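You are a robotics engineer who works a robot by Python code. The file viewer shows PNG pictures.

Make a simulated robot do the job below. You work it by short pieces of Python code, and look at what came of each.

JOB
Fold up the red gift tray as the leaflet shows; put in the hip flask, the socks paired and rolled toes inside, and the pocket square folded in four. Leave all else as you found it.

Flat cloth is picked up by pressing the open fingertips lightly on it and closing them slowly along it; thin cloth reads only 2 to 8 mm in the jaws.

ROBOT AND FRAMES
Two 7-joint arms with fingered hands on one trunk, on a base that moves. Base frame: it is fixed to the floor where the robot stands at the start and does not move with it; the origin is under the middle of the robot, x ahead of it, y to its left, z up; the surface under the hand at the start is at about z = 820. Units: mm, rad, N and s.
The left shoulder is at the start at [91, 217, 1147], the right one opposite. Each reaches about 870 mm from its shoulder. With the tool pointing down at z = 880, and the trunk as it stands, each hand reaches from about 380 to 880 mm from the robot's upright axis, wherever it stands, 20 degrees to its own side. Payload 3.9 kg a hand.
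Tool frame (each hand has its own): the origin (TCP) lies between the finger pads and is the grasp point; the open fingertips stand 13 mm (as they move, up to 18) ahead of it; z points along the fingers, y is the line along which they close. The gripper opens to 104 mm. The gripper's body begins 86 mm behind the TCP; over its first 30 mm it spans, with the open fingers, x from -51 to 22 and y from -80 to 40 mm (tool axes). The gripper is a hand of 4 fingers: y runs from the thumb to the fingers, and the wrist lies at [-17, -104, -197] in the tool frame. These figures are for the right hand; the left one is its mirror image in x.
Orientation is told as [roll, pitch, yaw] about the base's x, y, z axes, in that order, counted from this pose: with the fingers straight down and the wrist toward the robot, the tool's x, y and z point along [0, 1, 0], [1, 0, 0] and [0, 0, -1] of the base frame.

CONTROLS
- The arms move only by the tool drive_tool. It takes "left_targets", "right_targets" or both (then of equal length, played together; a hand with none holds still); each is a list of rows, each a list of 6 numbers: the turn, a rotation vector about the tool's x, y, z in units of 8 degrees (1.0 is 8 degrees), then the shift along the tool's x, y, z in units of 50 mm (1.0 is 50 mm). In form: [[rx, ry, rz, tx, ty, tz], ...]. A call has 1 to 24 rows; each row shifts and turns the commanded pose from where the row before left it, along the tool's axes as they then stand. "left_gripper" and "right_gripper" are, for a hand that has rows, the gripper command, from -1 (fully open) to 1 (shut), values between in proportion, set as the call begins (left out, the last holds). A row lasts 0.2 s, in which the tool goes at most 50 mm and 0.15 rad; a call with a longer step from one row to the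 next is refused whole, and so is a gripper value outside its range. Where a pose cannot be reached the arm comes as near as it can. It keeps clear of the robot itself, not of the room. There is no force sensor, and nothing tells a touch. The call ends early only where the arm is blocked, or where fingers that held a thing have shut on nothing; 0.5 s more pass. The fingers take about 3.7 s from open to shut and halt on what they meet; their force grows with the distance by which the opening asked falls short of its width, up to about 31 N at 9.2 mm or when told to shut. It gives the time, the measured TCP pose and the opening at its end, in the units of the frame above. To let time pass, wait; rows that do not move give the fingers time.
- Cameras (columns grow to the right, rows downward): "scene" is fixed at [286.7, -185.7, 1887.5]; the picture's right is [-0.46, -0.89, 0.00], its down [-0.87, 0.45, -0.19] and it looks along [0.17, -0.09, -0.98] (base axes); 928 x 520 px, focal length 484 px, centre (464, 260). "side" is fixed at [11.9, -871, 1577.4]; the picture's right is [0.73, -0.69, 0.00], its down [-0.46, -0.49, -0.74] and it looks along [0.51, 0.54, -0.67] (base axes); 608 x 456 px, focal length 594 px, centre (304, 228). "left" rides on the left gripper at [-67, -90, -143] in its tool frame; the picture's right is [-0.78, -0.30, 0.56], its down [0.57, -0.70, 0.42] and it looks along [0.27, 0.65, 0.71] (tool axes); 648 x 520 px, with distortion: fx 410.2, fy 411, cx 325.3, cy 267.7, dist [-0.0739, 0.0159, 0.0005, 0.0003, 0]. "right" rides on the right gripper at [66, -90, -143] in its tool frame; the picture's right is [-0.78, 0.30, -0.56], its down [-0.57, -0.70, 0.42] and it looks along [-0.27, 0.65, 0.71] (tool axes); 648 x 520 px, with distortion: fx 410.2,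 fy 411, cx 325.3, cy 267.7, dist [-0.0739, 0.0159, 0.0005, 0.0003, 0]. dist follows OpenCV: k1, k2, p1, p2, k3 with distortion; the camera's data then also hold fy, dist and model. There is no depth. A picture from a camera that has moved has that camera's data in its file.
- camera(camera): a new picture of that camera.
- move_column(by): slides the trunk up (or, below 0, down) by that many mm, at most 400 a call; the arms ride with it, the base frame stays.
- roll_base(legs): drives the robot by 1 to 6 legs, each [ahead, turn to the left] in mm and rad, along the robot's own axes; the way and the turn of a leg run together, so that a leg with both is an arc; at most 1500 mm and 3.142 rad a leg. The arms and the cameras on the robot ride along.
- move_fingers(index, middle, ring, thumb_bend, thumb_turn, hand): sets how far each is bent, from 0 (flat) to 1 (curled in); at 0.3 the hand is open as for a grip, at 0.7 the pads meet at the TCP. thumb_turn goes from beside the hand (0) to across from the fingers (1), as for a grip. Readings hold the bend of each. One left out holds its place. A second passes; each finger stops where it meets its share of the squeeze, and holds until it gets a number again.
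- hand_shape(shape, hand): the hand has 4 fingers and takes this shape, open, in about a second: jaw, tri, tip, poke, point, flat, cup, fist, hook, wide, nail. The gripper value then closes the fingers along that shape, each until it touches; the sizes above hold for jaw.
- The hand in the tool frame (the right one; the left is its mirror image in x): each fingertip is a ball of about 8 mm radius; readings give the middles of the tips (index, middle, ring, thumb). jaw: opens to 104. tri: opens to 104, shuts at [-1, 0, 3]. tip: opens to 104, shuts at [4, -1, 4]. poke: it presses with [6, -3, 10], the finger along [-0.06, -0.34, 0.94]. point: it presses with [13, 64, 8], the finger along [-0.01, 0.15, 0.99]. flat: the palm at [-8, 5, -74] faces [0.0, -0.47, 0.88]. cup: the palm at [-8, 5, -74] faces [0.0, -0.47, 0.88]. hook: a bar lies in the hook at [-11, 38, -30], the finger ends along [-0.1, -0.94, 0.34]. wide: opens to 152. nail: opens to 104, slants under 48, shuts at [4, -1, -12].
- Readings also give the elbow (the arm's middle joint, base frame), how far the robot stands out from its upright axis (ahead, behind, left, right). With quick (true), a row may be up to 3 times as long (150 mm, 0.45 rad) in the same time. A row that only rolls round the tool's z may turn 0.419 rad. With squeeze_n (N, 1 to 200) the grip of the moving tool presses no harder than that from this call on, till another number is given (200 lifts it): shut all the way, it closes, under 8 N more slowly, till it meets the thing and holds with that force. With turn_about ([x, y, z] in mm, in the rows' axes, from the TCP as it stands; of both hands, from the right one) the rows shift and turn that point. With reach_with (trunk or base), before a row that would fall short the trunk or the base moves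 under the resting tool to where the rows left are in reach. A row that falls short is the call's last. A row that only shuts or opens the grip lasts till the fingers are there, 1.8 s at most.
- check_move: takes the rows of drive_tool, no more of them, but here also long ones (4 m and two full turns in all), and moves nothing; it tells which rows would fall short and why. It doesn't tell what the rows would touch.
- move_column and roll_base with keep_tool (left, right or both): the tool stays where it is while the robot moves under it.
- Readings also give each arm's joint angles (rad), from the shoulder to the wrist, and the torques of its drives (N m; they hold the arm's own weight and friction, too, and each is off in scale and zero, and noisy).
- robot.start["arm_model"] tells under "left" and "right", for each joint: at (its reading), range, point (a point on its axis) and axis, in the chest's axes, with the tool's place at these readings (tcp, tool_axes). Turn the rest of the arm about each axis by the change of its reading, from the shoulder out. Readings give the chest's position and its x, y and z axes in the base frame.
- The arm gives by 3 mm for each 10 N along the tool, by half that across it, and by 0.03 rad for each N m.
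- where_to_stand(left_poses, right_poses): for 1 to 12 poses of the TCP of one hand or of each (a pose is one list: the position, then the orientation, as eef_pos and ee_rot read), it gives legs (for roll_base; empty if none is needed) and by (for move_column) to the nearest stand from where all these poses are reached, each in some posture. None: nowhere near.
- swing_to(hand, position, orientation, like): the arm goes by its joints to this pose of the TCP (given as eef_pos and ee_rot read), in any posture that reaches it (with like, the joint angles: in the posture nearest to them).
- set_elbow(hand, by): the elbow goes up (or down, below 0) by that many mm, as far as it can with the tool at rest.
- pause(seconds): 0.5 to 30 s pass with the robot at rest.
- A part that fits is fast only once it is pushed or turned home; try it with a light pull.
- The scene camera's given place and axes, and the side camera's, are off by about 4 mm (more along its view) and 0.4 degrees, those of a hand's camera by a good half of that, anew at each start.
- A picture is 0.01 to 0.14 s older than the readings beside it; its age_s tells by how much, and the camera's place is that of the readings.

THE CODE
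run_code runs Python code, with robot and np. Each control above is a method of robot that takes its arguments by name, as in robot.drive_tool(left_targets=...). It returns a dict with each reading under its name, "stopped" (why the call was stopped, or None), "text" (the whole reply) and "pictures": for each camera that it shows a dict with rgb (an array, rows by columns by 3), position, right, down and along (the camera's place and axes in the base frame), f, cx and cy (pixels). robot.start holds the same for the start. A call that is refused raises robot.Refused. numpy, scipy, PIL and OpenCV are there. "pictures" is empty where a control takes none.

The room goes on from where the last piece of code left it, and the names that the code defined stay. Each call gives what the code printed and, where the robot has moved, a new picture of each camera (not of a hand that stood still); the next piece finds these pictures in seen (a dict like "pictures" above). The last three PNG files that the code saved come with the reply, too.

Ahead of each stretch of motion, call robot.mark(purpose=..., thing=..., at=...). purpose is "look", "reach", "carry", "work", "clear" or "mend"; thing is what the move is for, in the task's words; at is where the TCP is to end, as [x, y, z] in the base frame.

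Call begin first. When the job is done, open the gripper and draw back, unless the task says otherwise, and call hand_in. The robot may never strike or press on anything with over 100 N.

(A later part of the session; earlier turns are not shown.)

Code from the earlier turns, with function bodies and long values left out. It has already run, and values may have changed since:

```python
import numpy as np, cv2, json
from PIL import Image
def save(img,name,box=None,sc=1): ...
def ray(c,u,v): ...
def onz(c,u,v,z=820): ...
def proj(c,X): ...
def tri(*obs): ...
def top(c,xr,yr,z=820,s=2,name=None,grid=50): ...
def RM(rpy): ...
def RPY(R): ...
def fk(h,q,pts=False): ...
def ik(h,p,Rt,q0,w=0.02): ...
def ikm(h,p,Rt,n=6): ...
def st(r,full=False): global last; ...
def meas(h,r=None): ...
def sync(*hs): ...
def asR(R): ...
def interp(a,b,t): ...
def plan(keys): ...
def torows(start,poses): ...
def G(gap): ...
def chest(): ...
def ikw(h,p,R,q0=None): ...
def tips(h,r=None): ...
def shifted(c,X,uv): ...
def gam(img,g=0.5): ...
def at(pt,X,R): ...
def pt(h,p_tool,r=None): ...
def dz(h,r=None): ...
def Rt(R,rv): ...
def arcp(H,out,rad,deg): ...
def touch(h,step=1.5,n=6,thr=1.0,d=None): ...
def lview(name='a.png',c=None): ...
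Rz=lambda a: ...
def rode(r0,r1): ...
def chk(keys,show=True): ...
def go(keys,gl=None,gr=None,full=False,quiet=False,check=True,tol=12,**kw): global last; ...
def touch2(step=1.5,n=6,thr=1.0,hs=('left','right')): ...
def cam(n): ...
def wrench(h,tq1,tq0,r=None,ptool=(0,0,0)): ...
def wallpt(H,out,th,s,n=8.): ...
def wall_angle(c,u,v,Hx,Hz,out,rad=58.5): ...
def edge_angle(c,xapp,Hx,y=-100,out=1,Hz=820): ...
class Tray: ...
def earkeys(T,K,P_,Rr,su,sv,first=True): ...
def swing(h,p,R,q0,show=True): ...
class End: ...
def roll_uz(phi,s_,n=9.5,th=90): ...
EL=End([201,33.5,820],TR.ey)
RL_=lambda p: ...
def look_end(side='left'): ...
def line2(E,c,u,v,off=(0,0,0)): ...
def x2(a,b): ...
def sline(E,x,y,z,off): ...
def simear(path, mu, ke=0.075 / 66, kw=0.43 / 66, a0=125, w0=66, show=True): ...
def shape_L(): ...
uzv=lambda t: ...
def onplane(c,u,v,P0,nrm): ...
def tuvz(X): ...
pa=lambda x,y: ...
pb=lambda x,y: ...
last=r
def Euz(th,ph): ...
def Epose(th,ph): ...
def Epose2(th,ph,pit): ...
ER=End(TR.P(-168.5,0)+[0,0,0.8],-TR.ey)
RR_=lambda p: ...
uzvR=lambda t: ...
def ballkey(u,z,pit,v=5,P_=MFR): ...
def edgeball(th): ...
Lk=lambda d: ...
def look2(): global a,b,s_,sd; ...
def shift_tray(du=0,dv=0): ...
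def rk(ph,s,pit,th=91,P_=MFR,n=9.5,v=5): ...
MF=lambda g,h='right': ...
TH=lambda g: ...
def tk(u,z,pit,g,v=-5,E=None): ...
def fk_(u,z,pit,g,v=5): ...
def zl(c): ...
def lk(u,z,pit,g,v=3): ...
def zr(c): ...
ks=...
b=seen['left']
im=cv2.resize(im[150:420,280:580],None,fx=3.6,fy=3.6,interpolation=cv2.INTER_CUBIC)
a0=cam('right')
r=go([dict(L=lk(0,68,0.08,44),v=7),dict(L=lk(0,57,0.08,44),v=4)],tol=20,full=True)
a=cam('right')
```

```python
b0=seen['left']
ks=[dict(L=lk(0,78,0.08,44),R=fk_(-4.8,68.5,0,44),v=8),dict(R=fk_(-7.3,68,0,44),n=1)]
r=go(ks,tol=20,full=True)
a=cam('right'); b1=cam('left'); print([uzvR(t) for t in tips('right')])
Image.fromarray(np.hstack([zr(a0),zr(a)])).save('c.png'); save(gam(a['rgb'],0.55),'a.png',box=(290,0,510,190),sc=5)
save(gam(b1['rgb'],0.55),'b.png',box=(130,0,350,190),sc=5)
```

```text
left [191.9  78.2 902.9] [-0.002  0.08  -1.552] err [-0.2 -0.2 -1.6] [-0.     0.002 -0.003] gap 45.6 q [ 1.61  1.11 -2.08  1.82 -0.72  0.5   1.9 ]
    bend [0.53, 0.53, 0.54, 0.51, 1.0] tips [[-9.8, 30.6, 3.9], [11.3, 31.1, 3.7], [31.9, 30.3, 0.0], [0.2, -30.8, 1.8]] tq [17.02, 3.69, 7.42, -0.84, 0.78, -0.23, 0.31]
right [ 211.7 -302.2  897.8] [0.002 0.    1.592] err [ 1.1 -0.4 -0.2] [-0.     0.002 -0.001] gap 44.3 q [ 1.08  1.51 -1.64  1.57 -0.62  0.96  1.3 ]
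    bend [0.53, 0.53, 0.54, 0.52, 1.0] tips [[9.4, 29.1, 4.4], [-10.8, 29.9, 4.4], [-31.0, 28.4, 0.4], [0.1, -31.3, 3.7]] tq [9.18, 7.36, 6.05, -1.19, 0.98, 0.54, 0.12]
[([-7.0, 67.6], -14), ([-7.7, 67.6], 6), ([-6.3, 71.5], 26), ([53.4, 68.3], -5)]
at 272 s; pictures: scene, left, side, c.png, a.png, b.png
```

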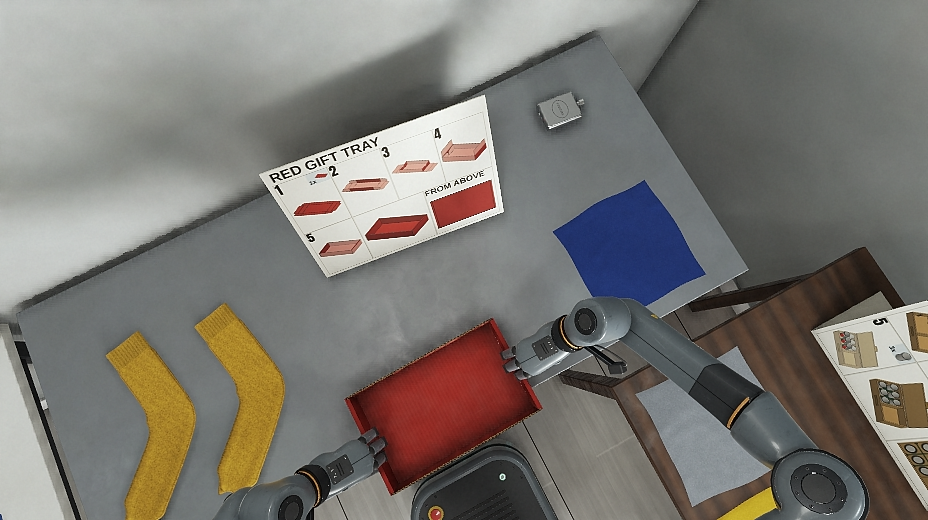

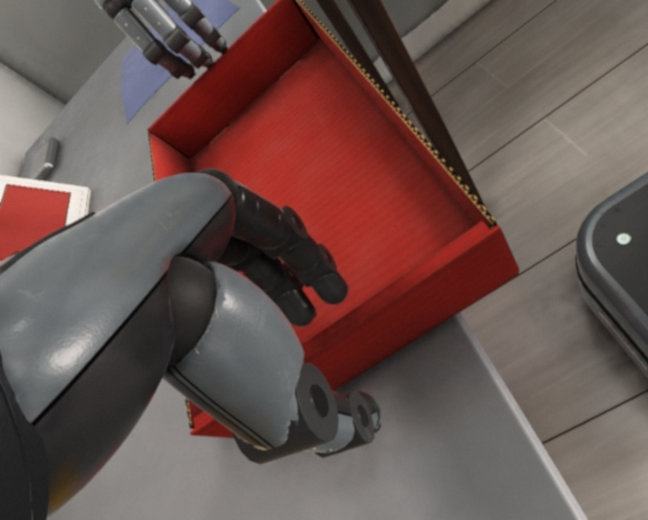

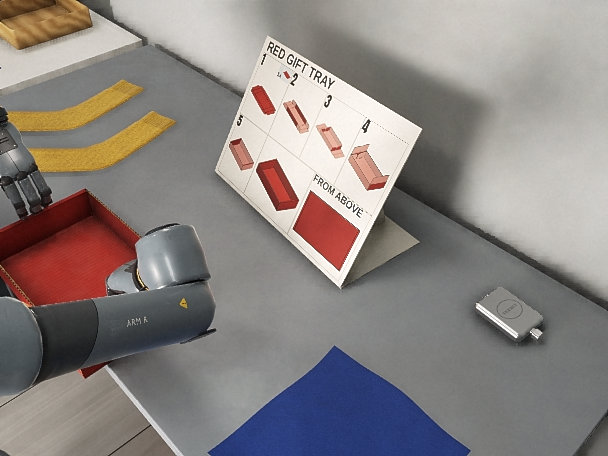

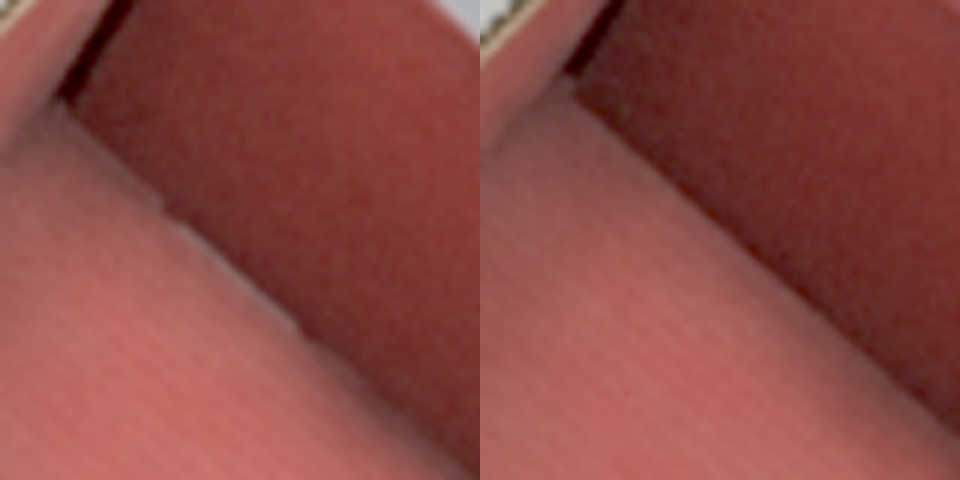

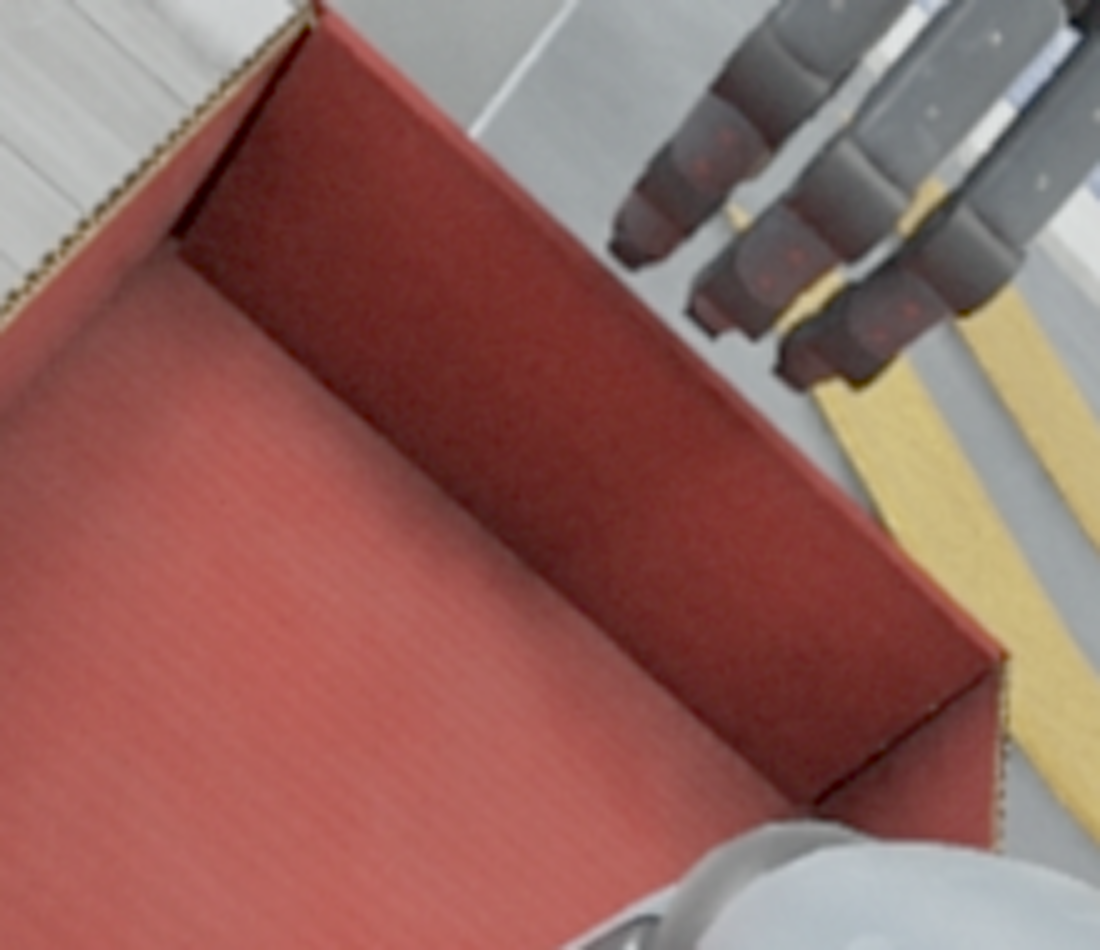

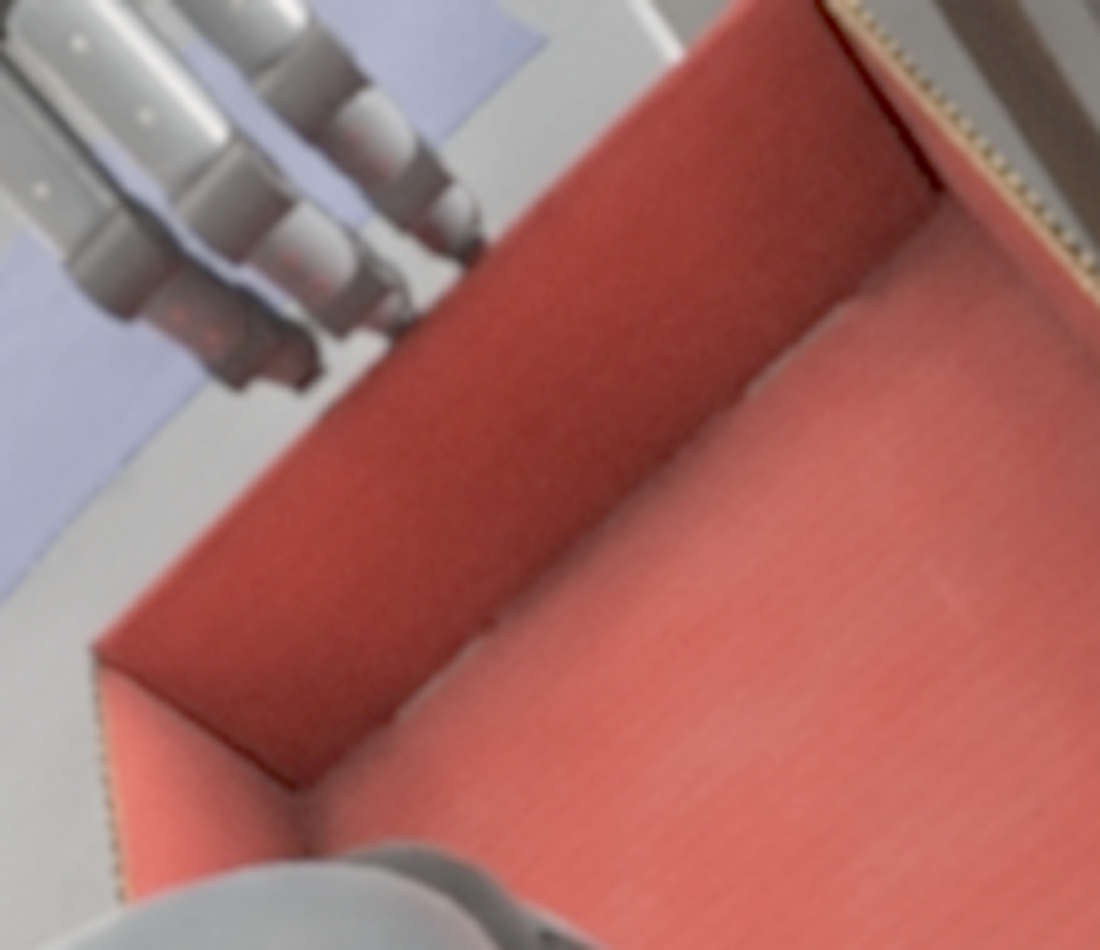

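```python
im=gam(a['rgb'],0.6).copy(); x0,y0=120,150
im=cv2.resize(im[y0:y0+230,x0:x0+280],None,fx=4,fy=4,interpolation=cv2.INTER_CUBIC)
for uu in (-15,-10,-5):
    P_=(proj(a,np.array([ER.P(uu,60,v_) for v_ in (-100,-60,-20)]))+0.5-[x0,y0])*4; cv2.polylines(im,[np.round(P_).astype(np.int32)],False,(0,255,255) if uu!=-10 else (255,255,0),1,cv2.LINE_AA)
Image.fromarray(im).save('a.png')
s_=cam('scene'); top(s_,(70,390),(-420,90),z=880,s=2.6,name='b.png')
```

```text
at 272 s; pictures: a.png, b.png
```

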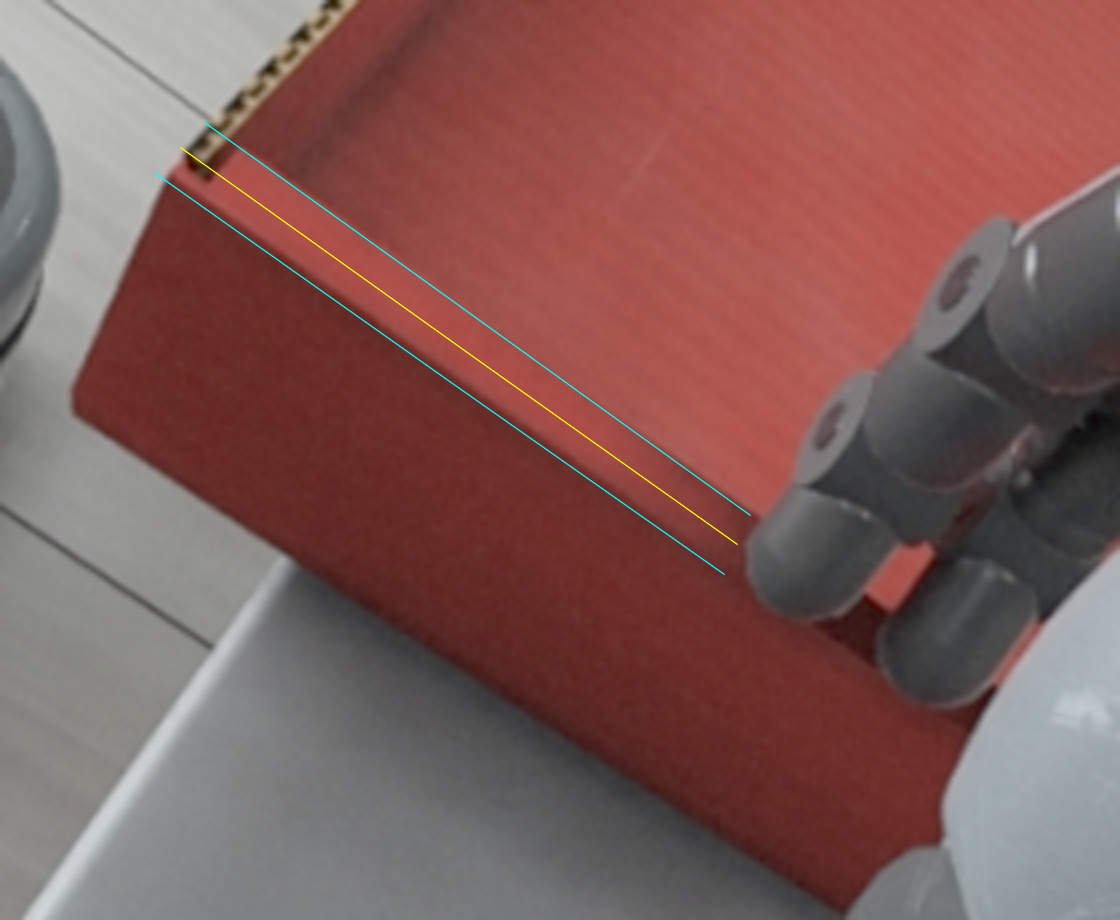

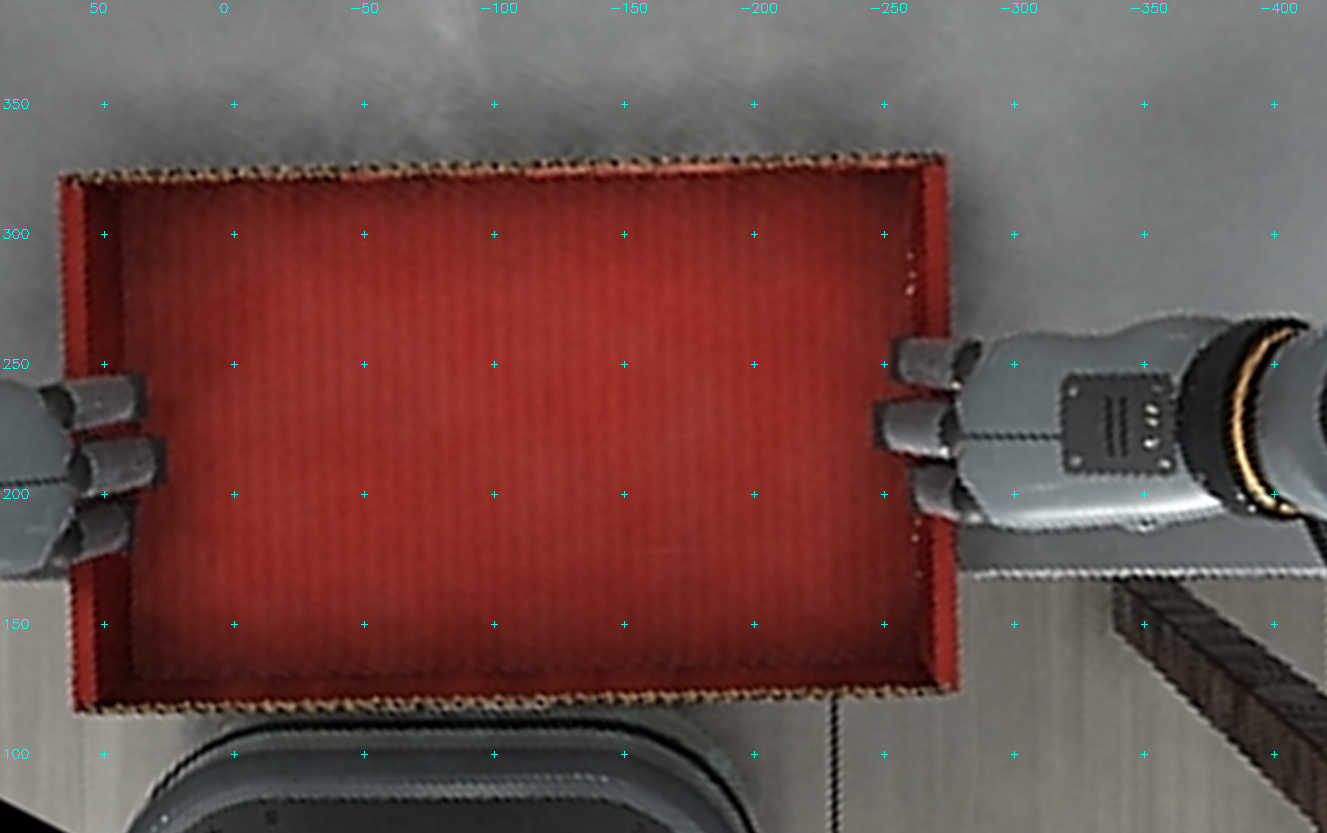

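```python
robot.mark(purpose='work',thing='red gift tray, top of the right end wall',at=fk_(-13,60,0,44)[0].round(0).tolist())
ks=[dict(R=fk_(-8,72,0,44),n=1),dict(R=fk_(-12.8,71,0,44),n=1),dict(R=fk_(-12.8,67,0,44),n=1),dict(R=fk_(-12.3,56,0,44),v=4)]
r=go(ks,tol=20,full=True); print([uzvR(t) for t in tips('right')])
b2=cam('left'); save(gam(b2['rgb'],0.55),'b.png',box=(130,0,350,190),sc=5)
```

```text
right [ 212.  -294.5  895.6] [-0.007 -0.018  1.593] err [1.5 2.3 9.6] [ 0.018 -0.007  0.   ] gap 44.5 q [ 1.06  1.5  -1.63  1.56 -0.61  0.96  1.28]
    bend [0.54, 0.55, 0.54, 0.52, 1.0] tips [[8.5, 27.7, 3.7], [-10.7, 28.4, 1.7], [-31.0, 28.4, 0.4], [0.1, -31.3, 3.7]] tq [3.85, 5.94, 1.04, -1.77, -1.56, -1.28, -0.17]
[([-13.3, 66.5], -13), ([-14.0, 68.7], 6), ([-14.0, 70.1], 27), ([45.6, 65.5], -4)]
at 274 s; pictures: scene, right, side, b.png
```

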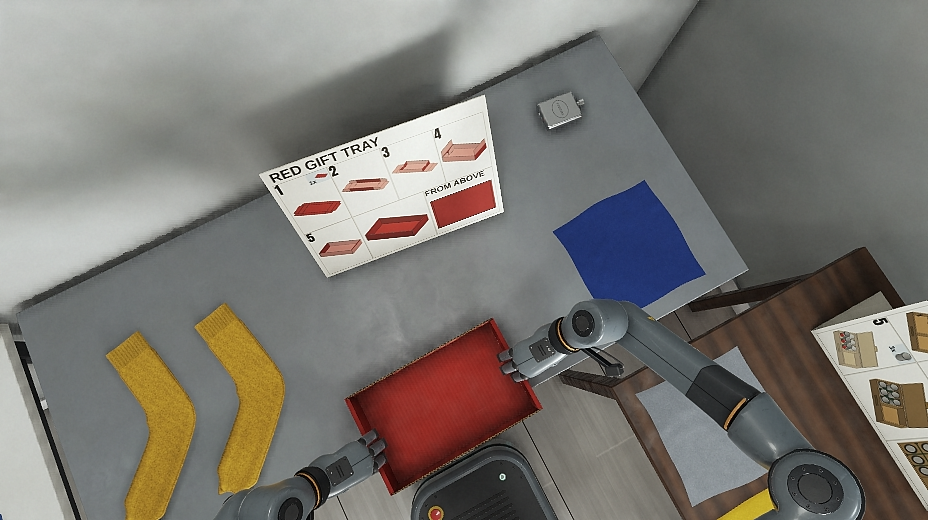

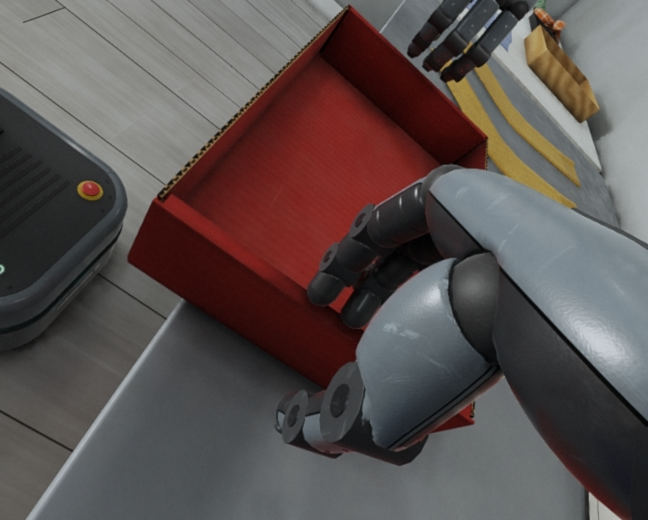

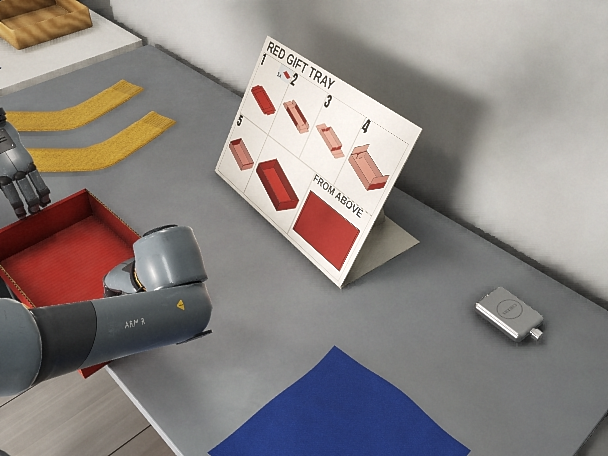

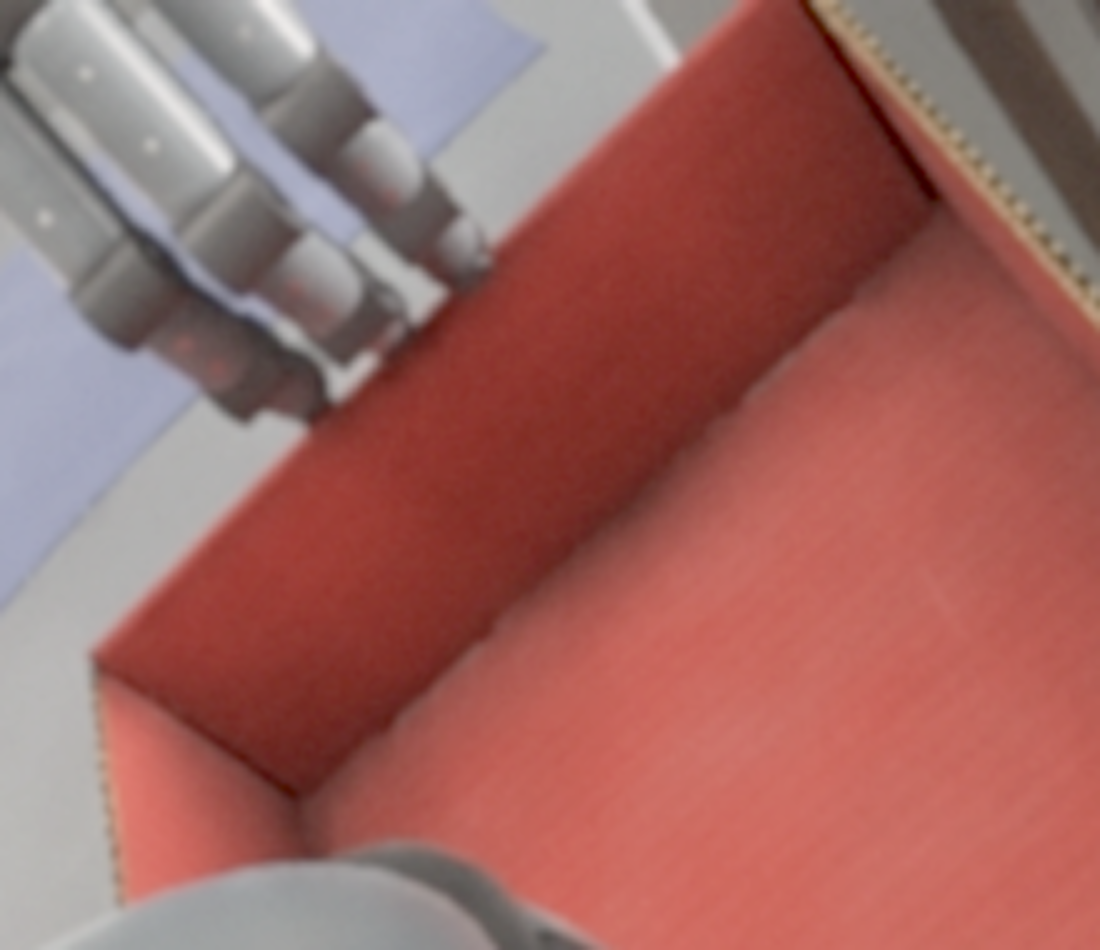

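```python
print('right',wrench('right',last['right_joint torques'],[9.18,7.36,6.05,-1.19,0.98,0.54,0.12],ptool=(-5,28,12)))
print('left',wrench('left',[8.84,1.95,-0.24,-2.22,-1.62,-0.36,-0.04],[17.47,3.04,7.0,-1.17,0.77,-0.32,0.36],ptool=(0,28,12)))
def zl2(c): return cv2.resize(gam(c['rgb'],0.5)[30:160,190:330],None,fx=4.5,fy=4.5,interpolation=cv2.INTER_CUBIC)
Image.fromarray(np.hstack([zl2(b1),zl2(b2)])).save('c.png')
```

```text
right (array([-3.6,  0.2, 18. ]), 1.67)
left (array([-2.2, -0.4, 22.8]), 1.7)
at 274 s; pictures: c.png
```

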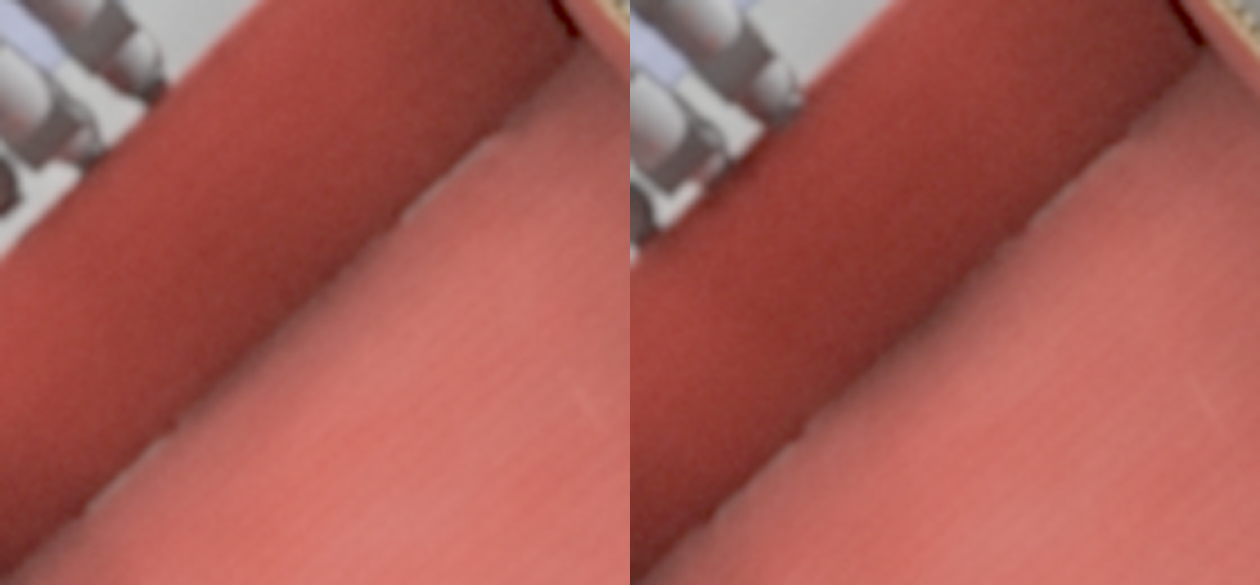

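```python
r=go([dict(R=fk_(-11.3,51,0,44),v=2.5)],tol=25,full=True); print([uzvR(t) for t in tips('right')])
print('right',wrench('right',last['right_joint torques'],[9.18,7.36,6.05,-1.19,0.98,0.54,0.12],ptool=(-5,28,12)))
b3=cam('left'); Image.fromarray(np.hstack([zl2(b2),zl2(b3)])).save('c.png')
```

```text
right [ 212.4 -293.6  894.8] [-0.014 -0.024  1.595] err [ 1.9  4.2 13.8] [ 0.024 -0.013  0.002] gap 44.7 q [ 1.05  1.5  -1.63  1.56 -0.6   0.95  1.27]
    bend [0.52, 0.56, 0.54, 0.52, 1.0] tips [[9.2, 31.4, 3.9], [-10.5, 27.0, 1.9], [-31.0, 28.4, 0.4], [0.1, -31.3, 3.7]] tq [2.23, 5.21, -1.51, -3.02, -2.53, -2.23, -0.26]
[([-18.0, 65.7], -13), ([-13.5, 67.9], 7), ([-14.9, 69.7], 27), ([44.8, 64.5], -4)]
right (array([-6.1,  0.6, 25.6]), 1.87)
at 275 s; pictures: scene, side, c.png
```

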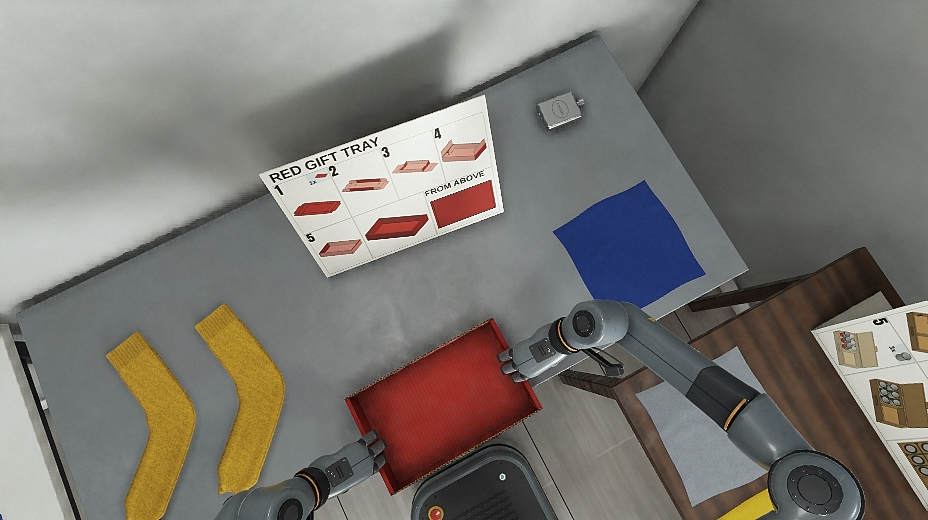

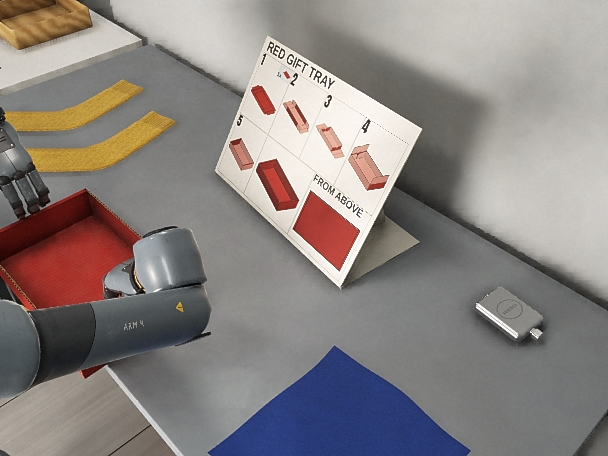

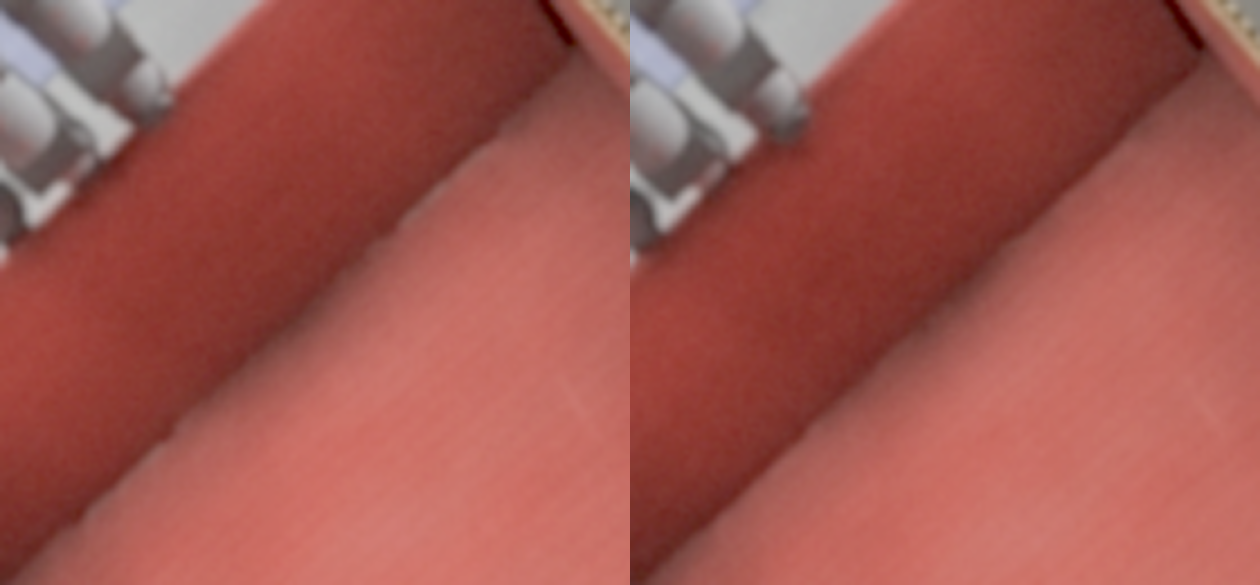

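```python
r=go([dict(R=fk_(-9.8,48,0,44),v=2.5)],tol=25,quiet=True); print([uzvR(t) for t in tips('right')])
print('right',wrench('right',last['right_joint torques'],[9.18,7.36,6.05,-1.19,0.98,0.54,0.12],ptool=(-5,28,12)))
b4=cam('left')
robot.mark(purpose='reach',thing='red gift tray, right end wall',at=ER.P(-11,46,-5).round(0).tolist())
r=go([dict(R=fk_(-13.5,66,0,44),v=9),dict(R=fk_(-14,76,0,44),v=10)],tol=25)
b5=cam('left'); Image.fromarray(np.hstack([zl2(b4),zl2(b5)])).save('c.png')
s_=cam('scene'); top(s_,(70,390),(-420,90),z=880,s=2.6,name='b.png')
```

```text
[([-14.9, 66.3], -13), ([-14.2, 67.9], 7), ([-13.9, 70.6], 27), ([45.8, 64.9], -4)]
right (array([-6.2, -0.5, 30.9]), 2.15)
right [ 210.2 -296.1  906. ] [0.002 0.002 1.592] err [-0.3 -1.   0. ] [-0.002  0.002 -0.001] gap 44.5 q [ 1.08  1.52 -1.63  1.59 -0.64  0.97  1.33]
at 278 s; pictures: scene, right, side, c.png, b.png
```

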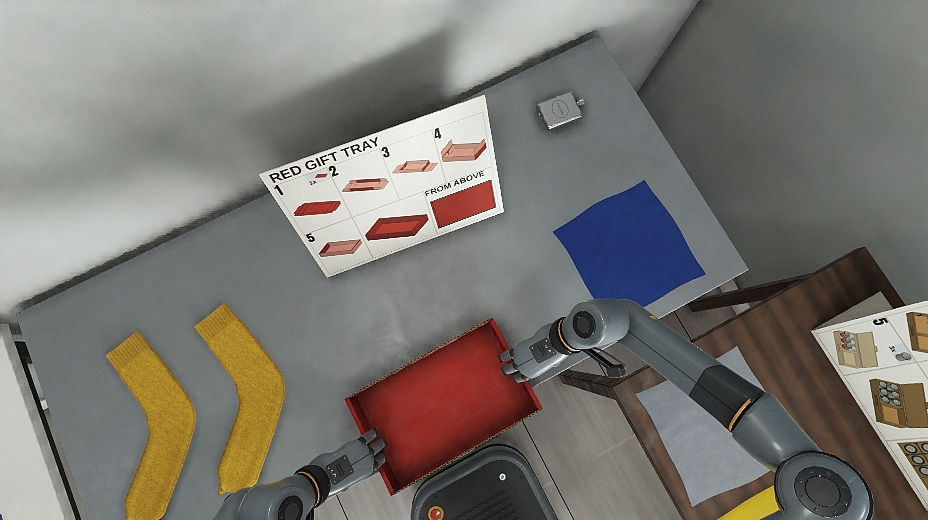

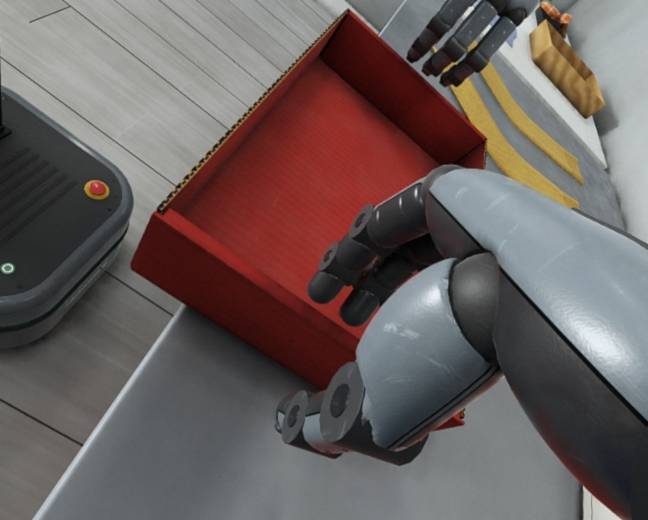

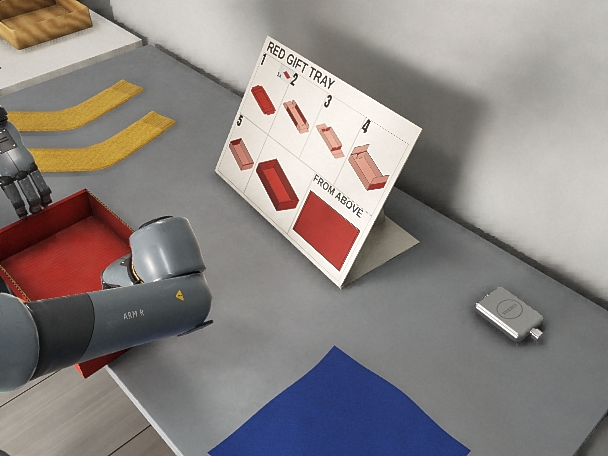

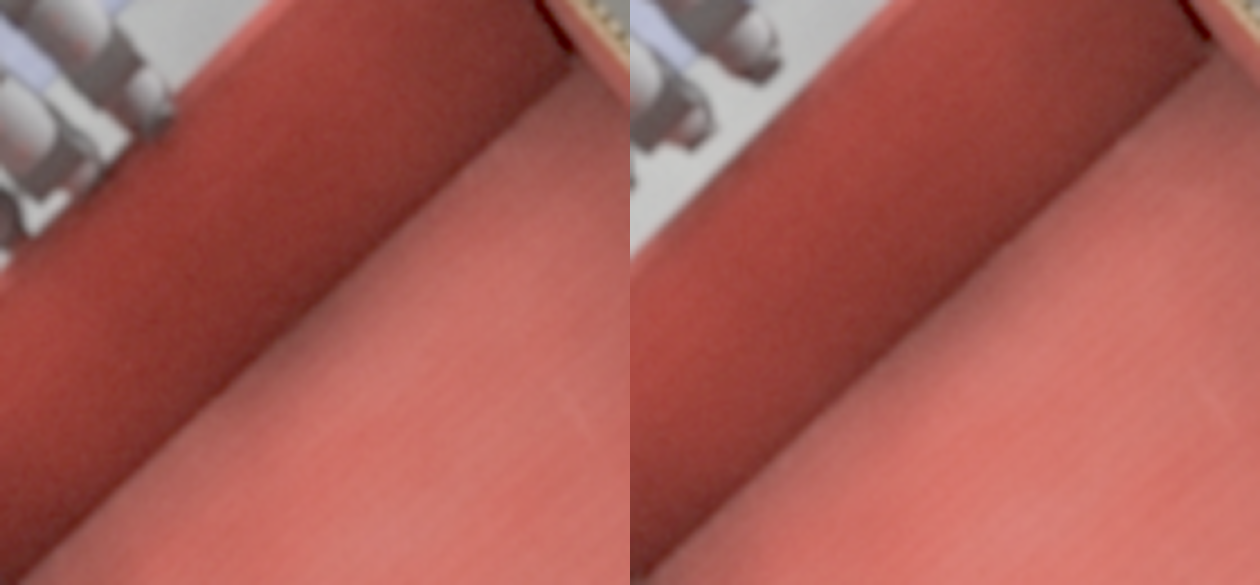

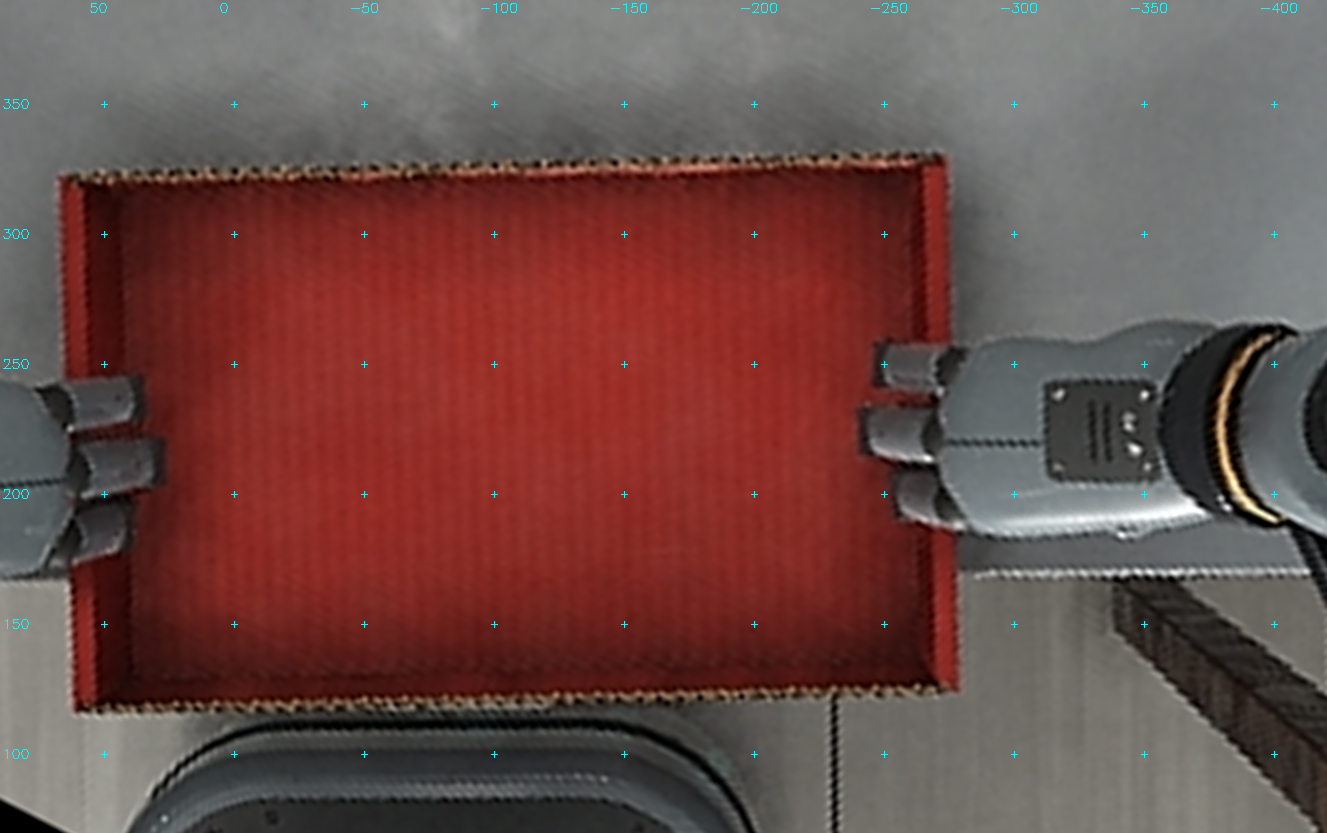

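```python
b=cam('left'); a=cam('right'); sd=cam('side')
print('left top corner',uzv(onz(b,498,226,880)),'bottom',uzv(onz(b,519,273,819.5)))
print('right top corner',uzvR(onz(a,153,211,885.8)),'bottom',uzvR(onz(a,132,267,825.3)))
top(s_,(160,760),(130,660),z=822,s=1.9,name='a.png')
top(s_,(150,800),(-850,-420),z=822,s=1.9,name='b.png')
save(gam(sd['rgb'],0.8),'c.png',box=(460,270,560,360),sc=8)
```

```text
left top corner ([12.9, 60.0], -98) bottom ([12.3, -0.5], -98)
right top corner ([-7.3, 60.0], -99) bottom ([-9.4, -0.5], -97)
at 278 s; pictures: a.png, b.png, c.png
```

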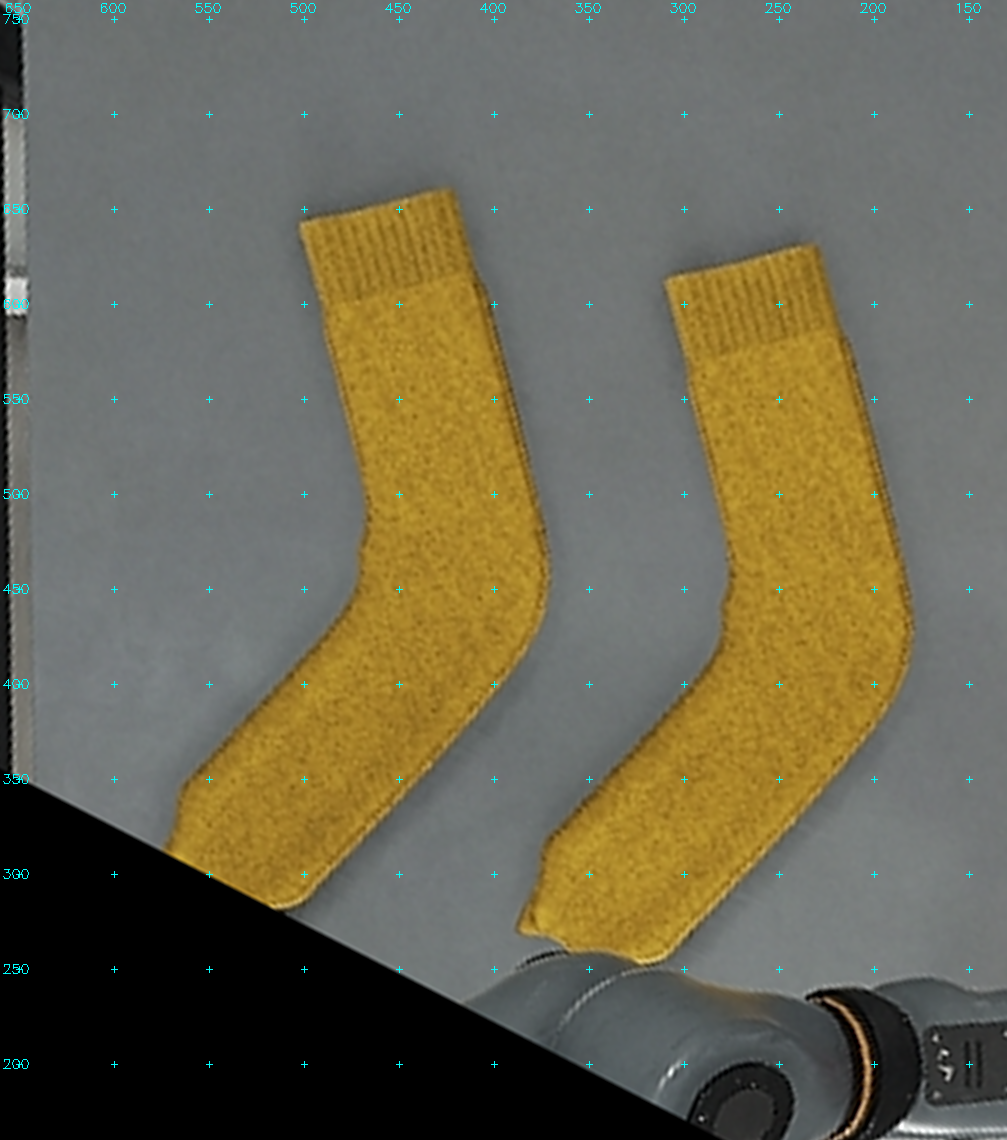

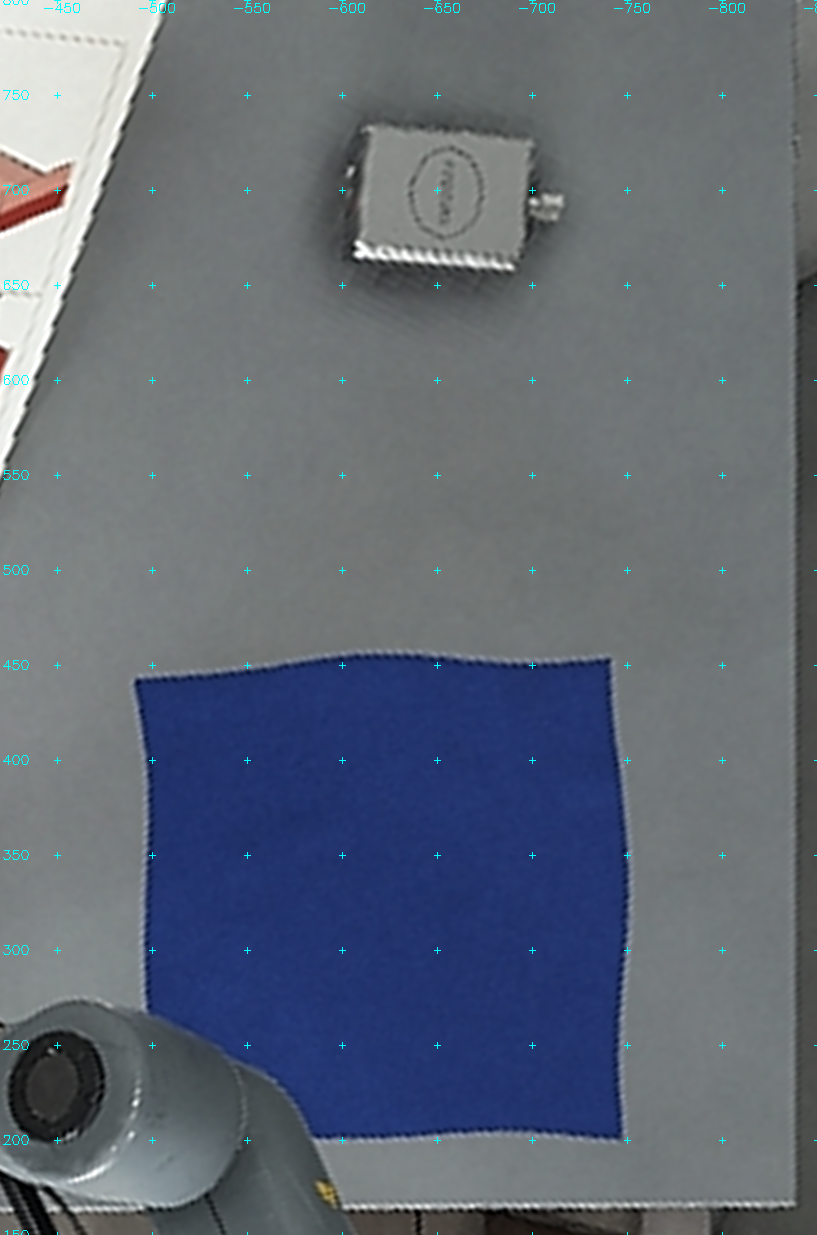

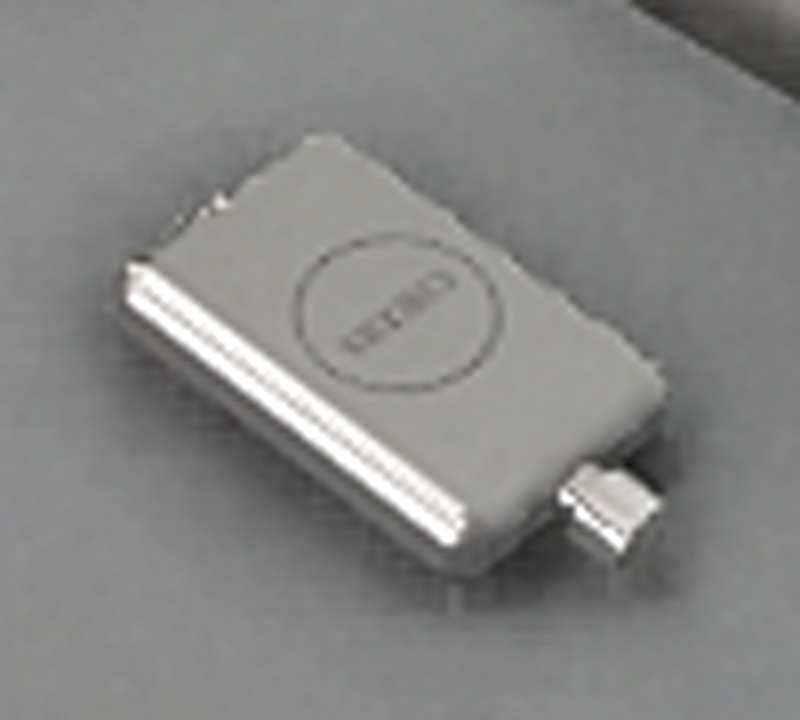

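```python
pLw=EL.P(8.2,48,-6); pRw=ER.P(-12,48,-4); RLw=RL_(0.0); RRw=RR_(0.0)
dT=np.array([155,-26,0.])
kA=[dict(L=(pLw+[0,0,36],RLw),R=(pRw+[0,0,34],RRw),v=25),dict(L=(pLw,RLw),R=(pRw,RRw),v=14)]
kB=[dict(L=(pLw+dT*f+[0,0,1],None),R=(pRw+dT*f+[0,0,1],None),v=vv) for f,vv in ((0.08,12),(0.9,30),(1,12))]
print(chk(kA+kB))
robot.mark(purpose='reach',thing='red gift tray',at=pRw.round(0).tolist())
r=go(kA,gl=G(36),gr=G(36),full=True)
r=go([dict(L=(pLw,None),R=(pRw,None),n=5)],gl=1.0,gr=1.0,squeeze_n=10,full=True)
robot.mark(purpose='carry',thing='red gift tray',at=(pRw+dT).round(0).tolist())
r=go(kB,full=True)
s_=cam('scene'); top(s_,(200,600),(-420,120),z=880,s=2.2,name='b.png')
```

```text
14 rows; ok
True
left [193.7  58.7 867.5] [-0.004  0.002 -1.55 ] err [-0.8  0.6 -0.5] [ 0.002  0.004 -0.001] gap 34.6 q [ 1.44  1.05 -2.    1.75 -0.66  0.44  1.77]
    bend [0.56, 0.56, 0.56, 0.57, 1.0] tips [[-8.9, 25.8, 4.0], [10.8, 25.9, 3.6], [31.8, 25.7, -0.3], [0.3, -26.9, 2.7]] tq [17.22, 4.12, 7.59, 0.02, 0.75, -0.09, 0.28]
right [ 211.6 -268.8  874.1] [0.002 0.002 1.592] err [-0.2 -0.7  0.3] [-0.002  0.002 -0.001] gap 35.1 q [ 1.05  1.44 -1.63  1.58 -0.66  0.88  1.35]
    bend [0.56, 0.56, 0.56, 0.57, 1.0] tips [[9.0, 25.5, 3.6], [-10.6, 25.5, 4.3], [-32.7, 26.1, -0.4], [-0.2, -25.7, 2.0]] tq [9.63, 7.88, 6.32, -0.52, 1.04, 0.5, 0.12]
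left [193.7  58.1 867.4] [-0.003  0.002 -1.554] err [-0.8  0.  -0.6] [ 0.002  0.003 -0.005] gap 4.4 q [ 1.44  1.05 -2.    1.75 -0.66  0.44  1.77]
    bend [0.68, 0.67, 0.68, 0.68, 1.0] tips [[-8.3, 10.4, 4.2], [12.2, 10.0, 5.2], [29.2, 9.8, 0.4], [0.2, -10.9, 2.3]] tq [16.56, 4.87, 6.6, -0.92, 0.53, -0.08, 0.37]
right [ 211.7 -267.9  874.4] [0.002 0.    1.594] err [-0.1  0.2  0.6] [-0.     0.002  0.001] gap 5.5 q [ 1.04  1.44 -1.63  1.58 -0.66  0.89  1.35]
    bend [0.69, 0.69, 0.69, 0.66, 1.0] tips [[6.5, 7.8, 4.0], [-10.6, 8.2, 3.6], [-29.6, 7.4, 1.1], [0.4, -13.3, 2.0]] tq [9.42, 8.61, 5.98, -1.5, 0.6, 0.28, 0.09]
left [349.1  31.7 867.7] [-0.005 -0.002 -1.555] err [-0.4 -0.4 -1.3] [-0.002  0.005 -0.006] gap 4.4 q [ 1.37  0.65 -1.87  0.99 -0.44  0.81  1.59]
    bend [0.68, 0.67, 0.68, 0.68, 1.0] tips [[-8.8, 12.0, 4.5], [12.2, 10.0, 5.2], [29.8, 10.5, 0.2], [0.2, -10.9, 2.3]] tq [20.45, 7.04, 6.03, -3.62, 0.58, -0.12, 0.35]
right [ 366.8 -293.6  875. ] [ 0.003 -0.005  1.595] err [0.  0.5 0.2] [0.005 0.003 0.002] gap 5.0 q [ 1.14  0.89 -1.63  0.62 -0.53  1.29  1.18]
    bend [0.69, 0.69, 0.69, 0.66, 1.0] tips [[6.5, 7.8, 4.0], [-10.6, 8.2, 3.6], [-30.0, 9.3, 1.0], [0.4, -13.3, 2.0]] tq [13.36, 10.43, 3.79, -3.51, 0.62, 0.02, 0.12]
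at 285 s; pictures: scene, right, left, side, b.png
```

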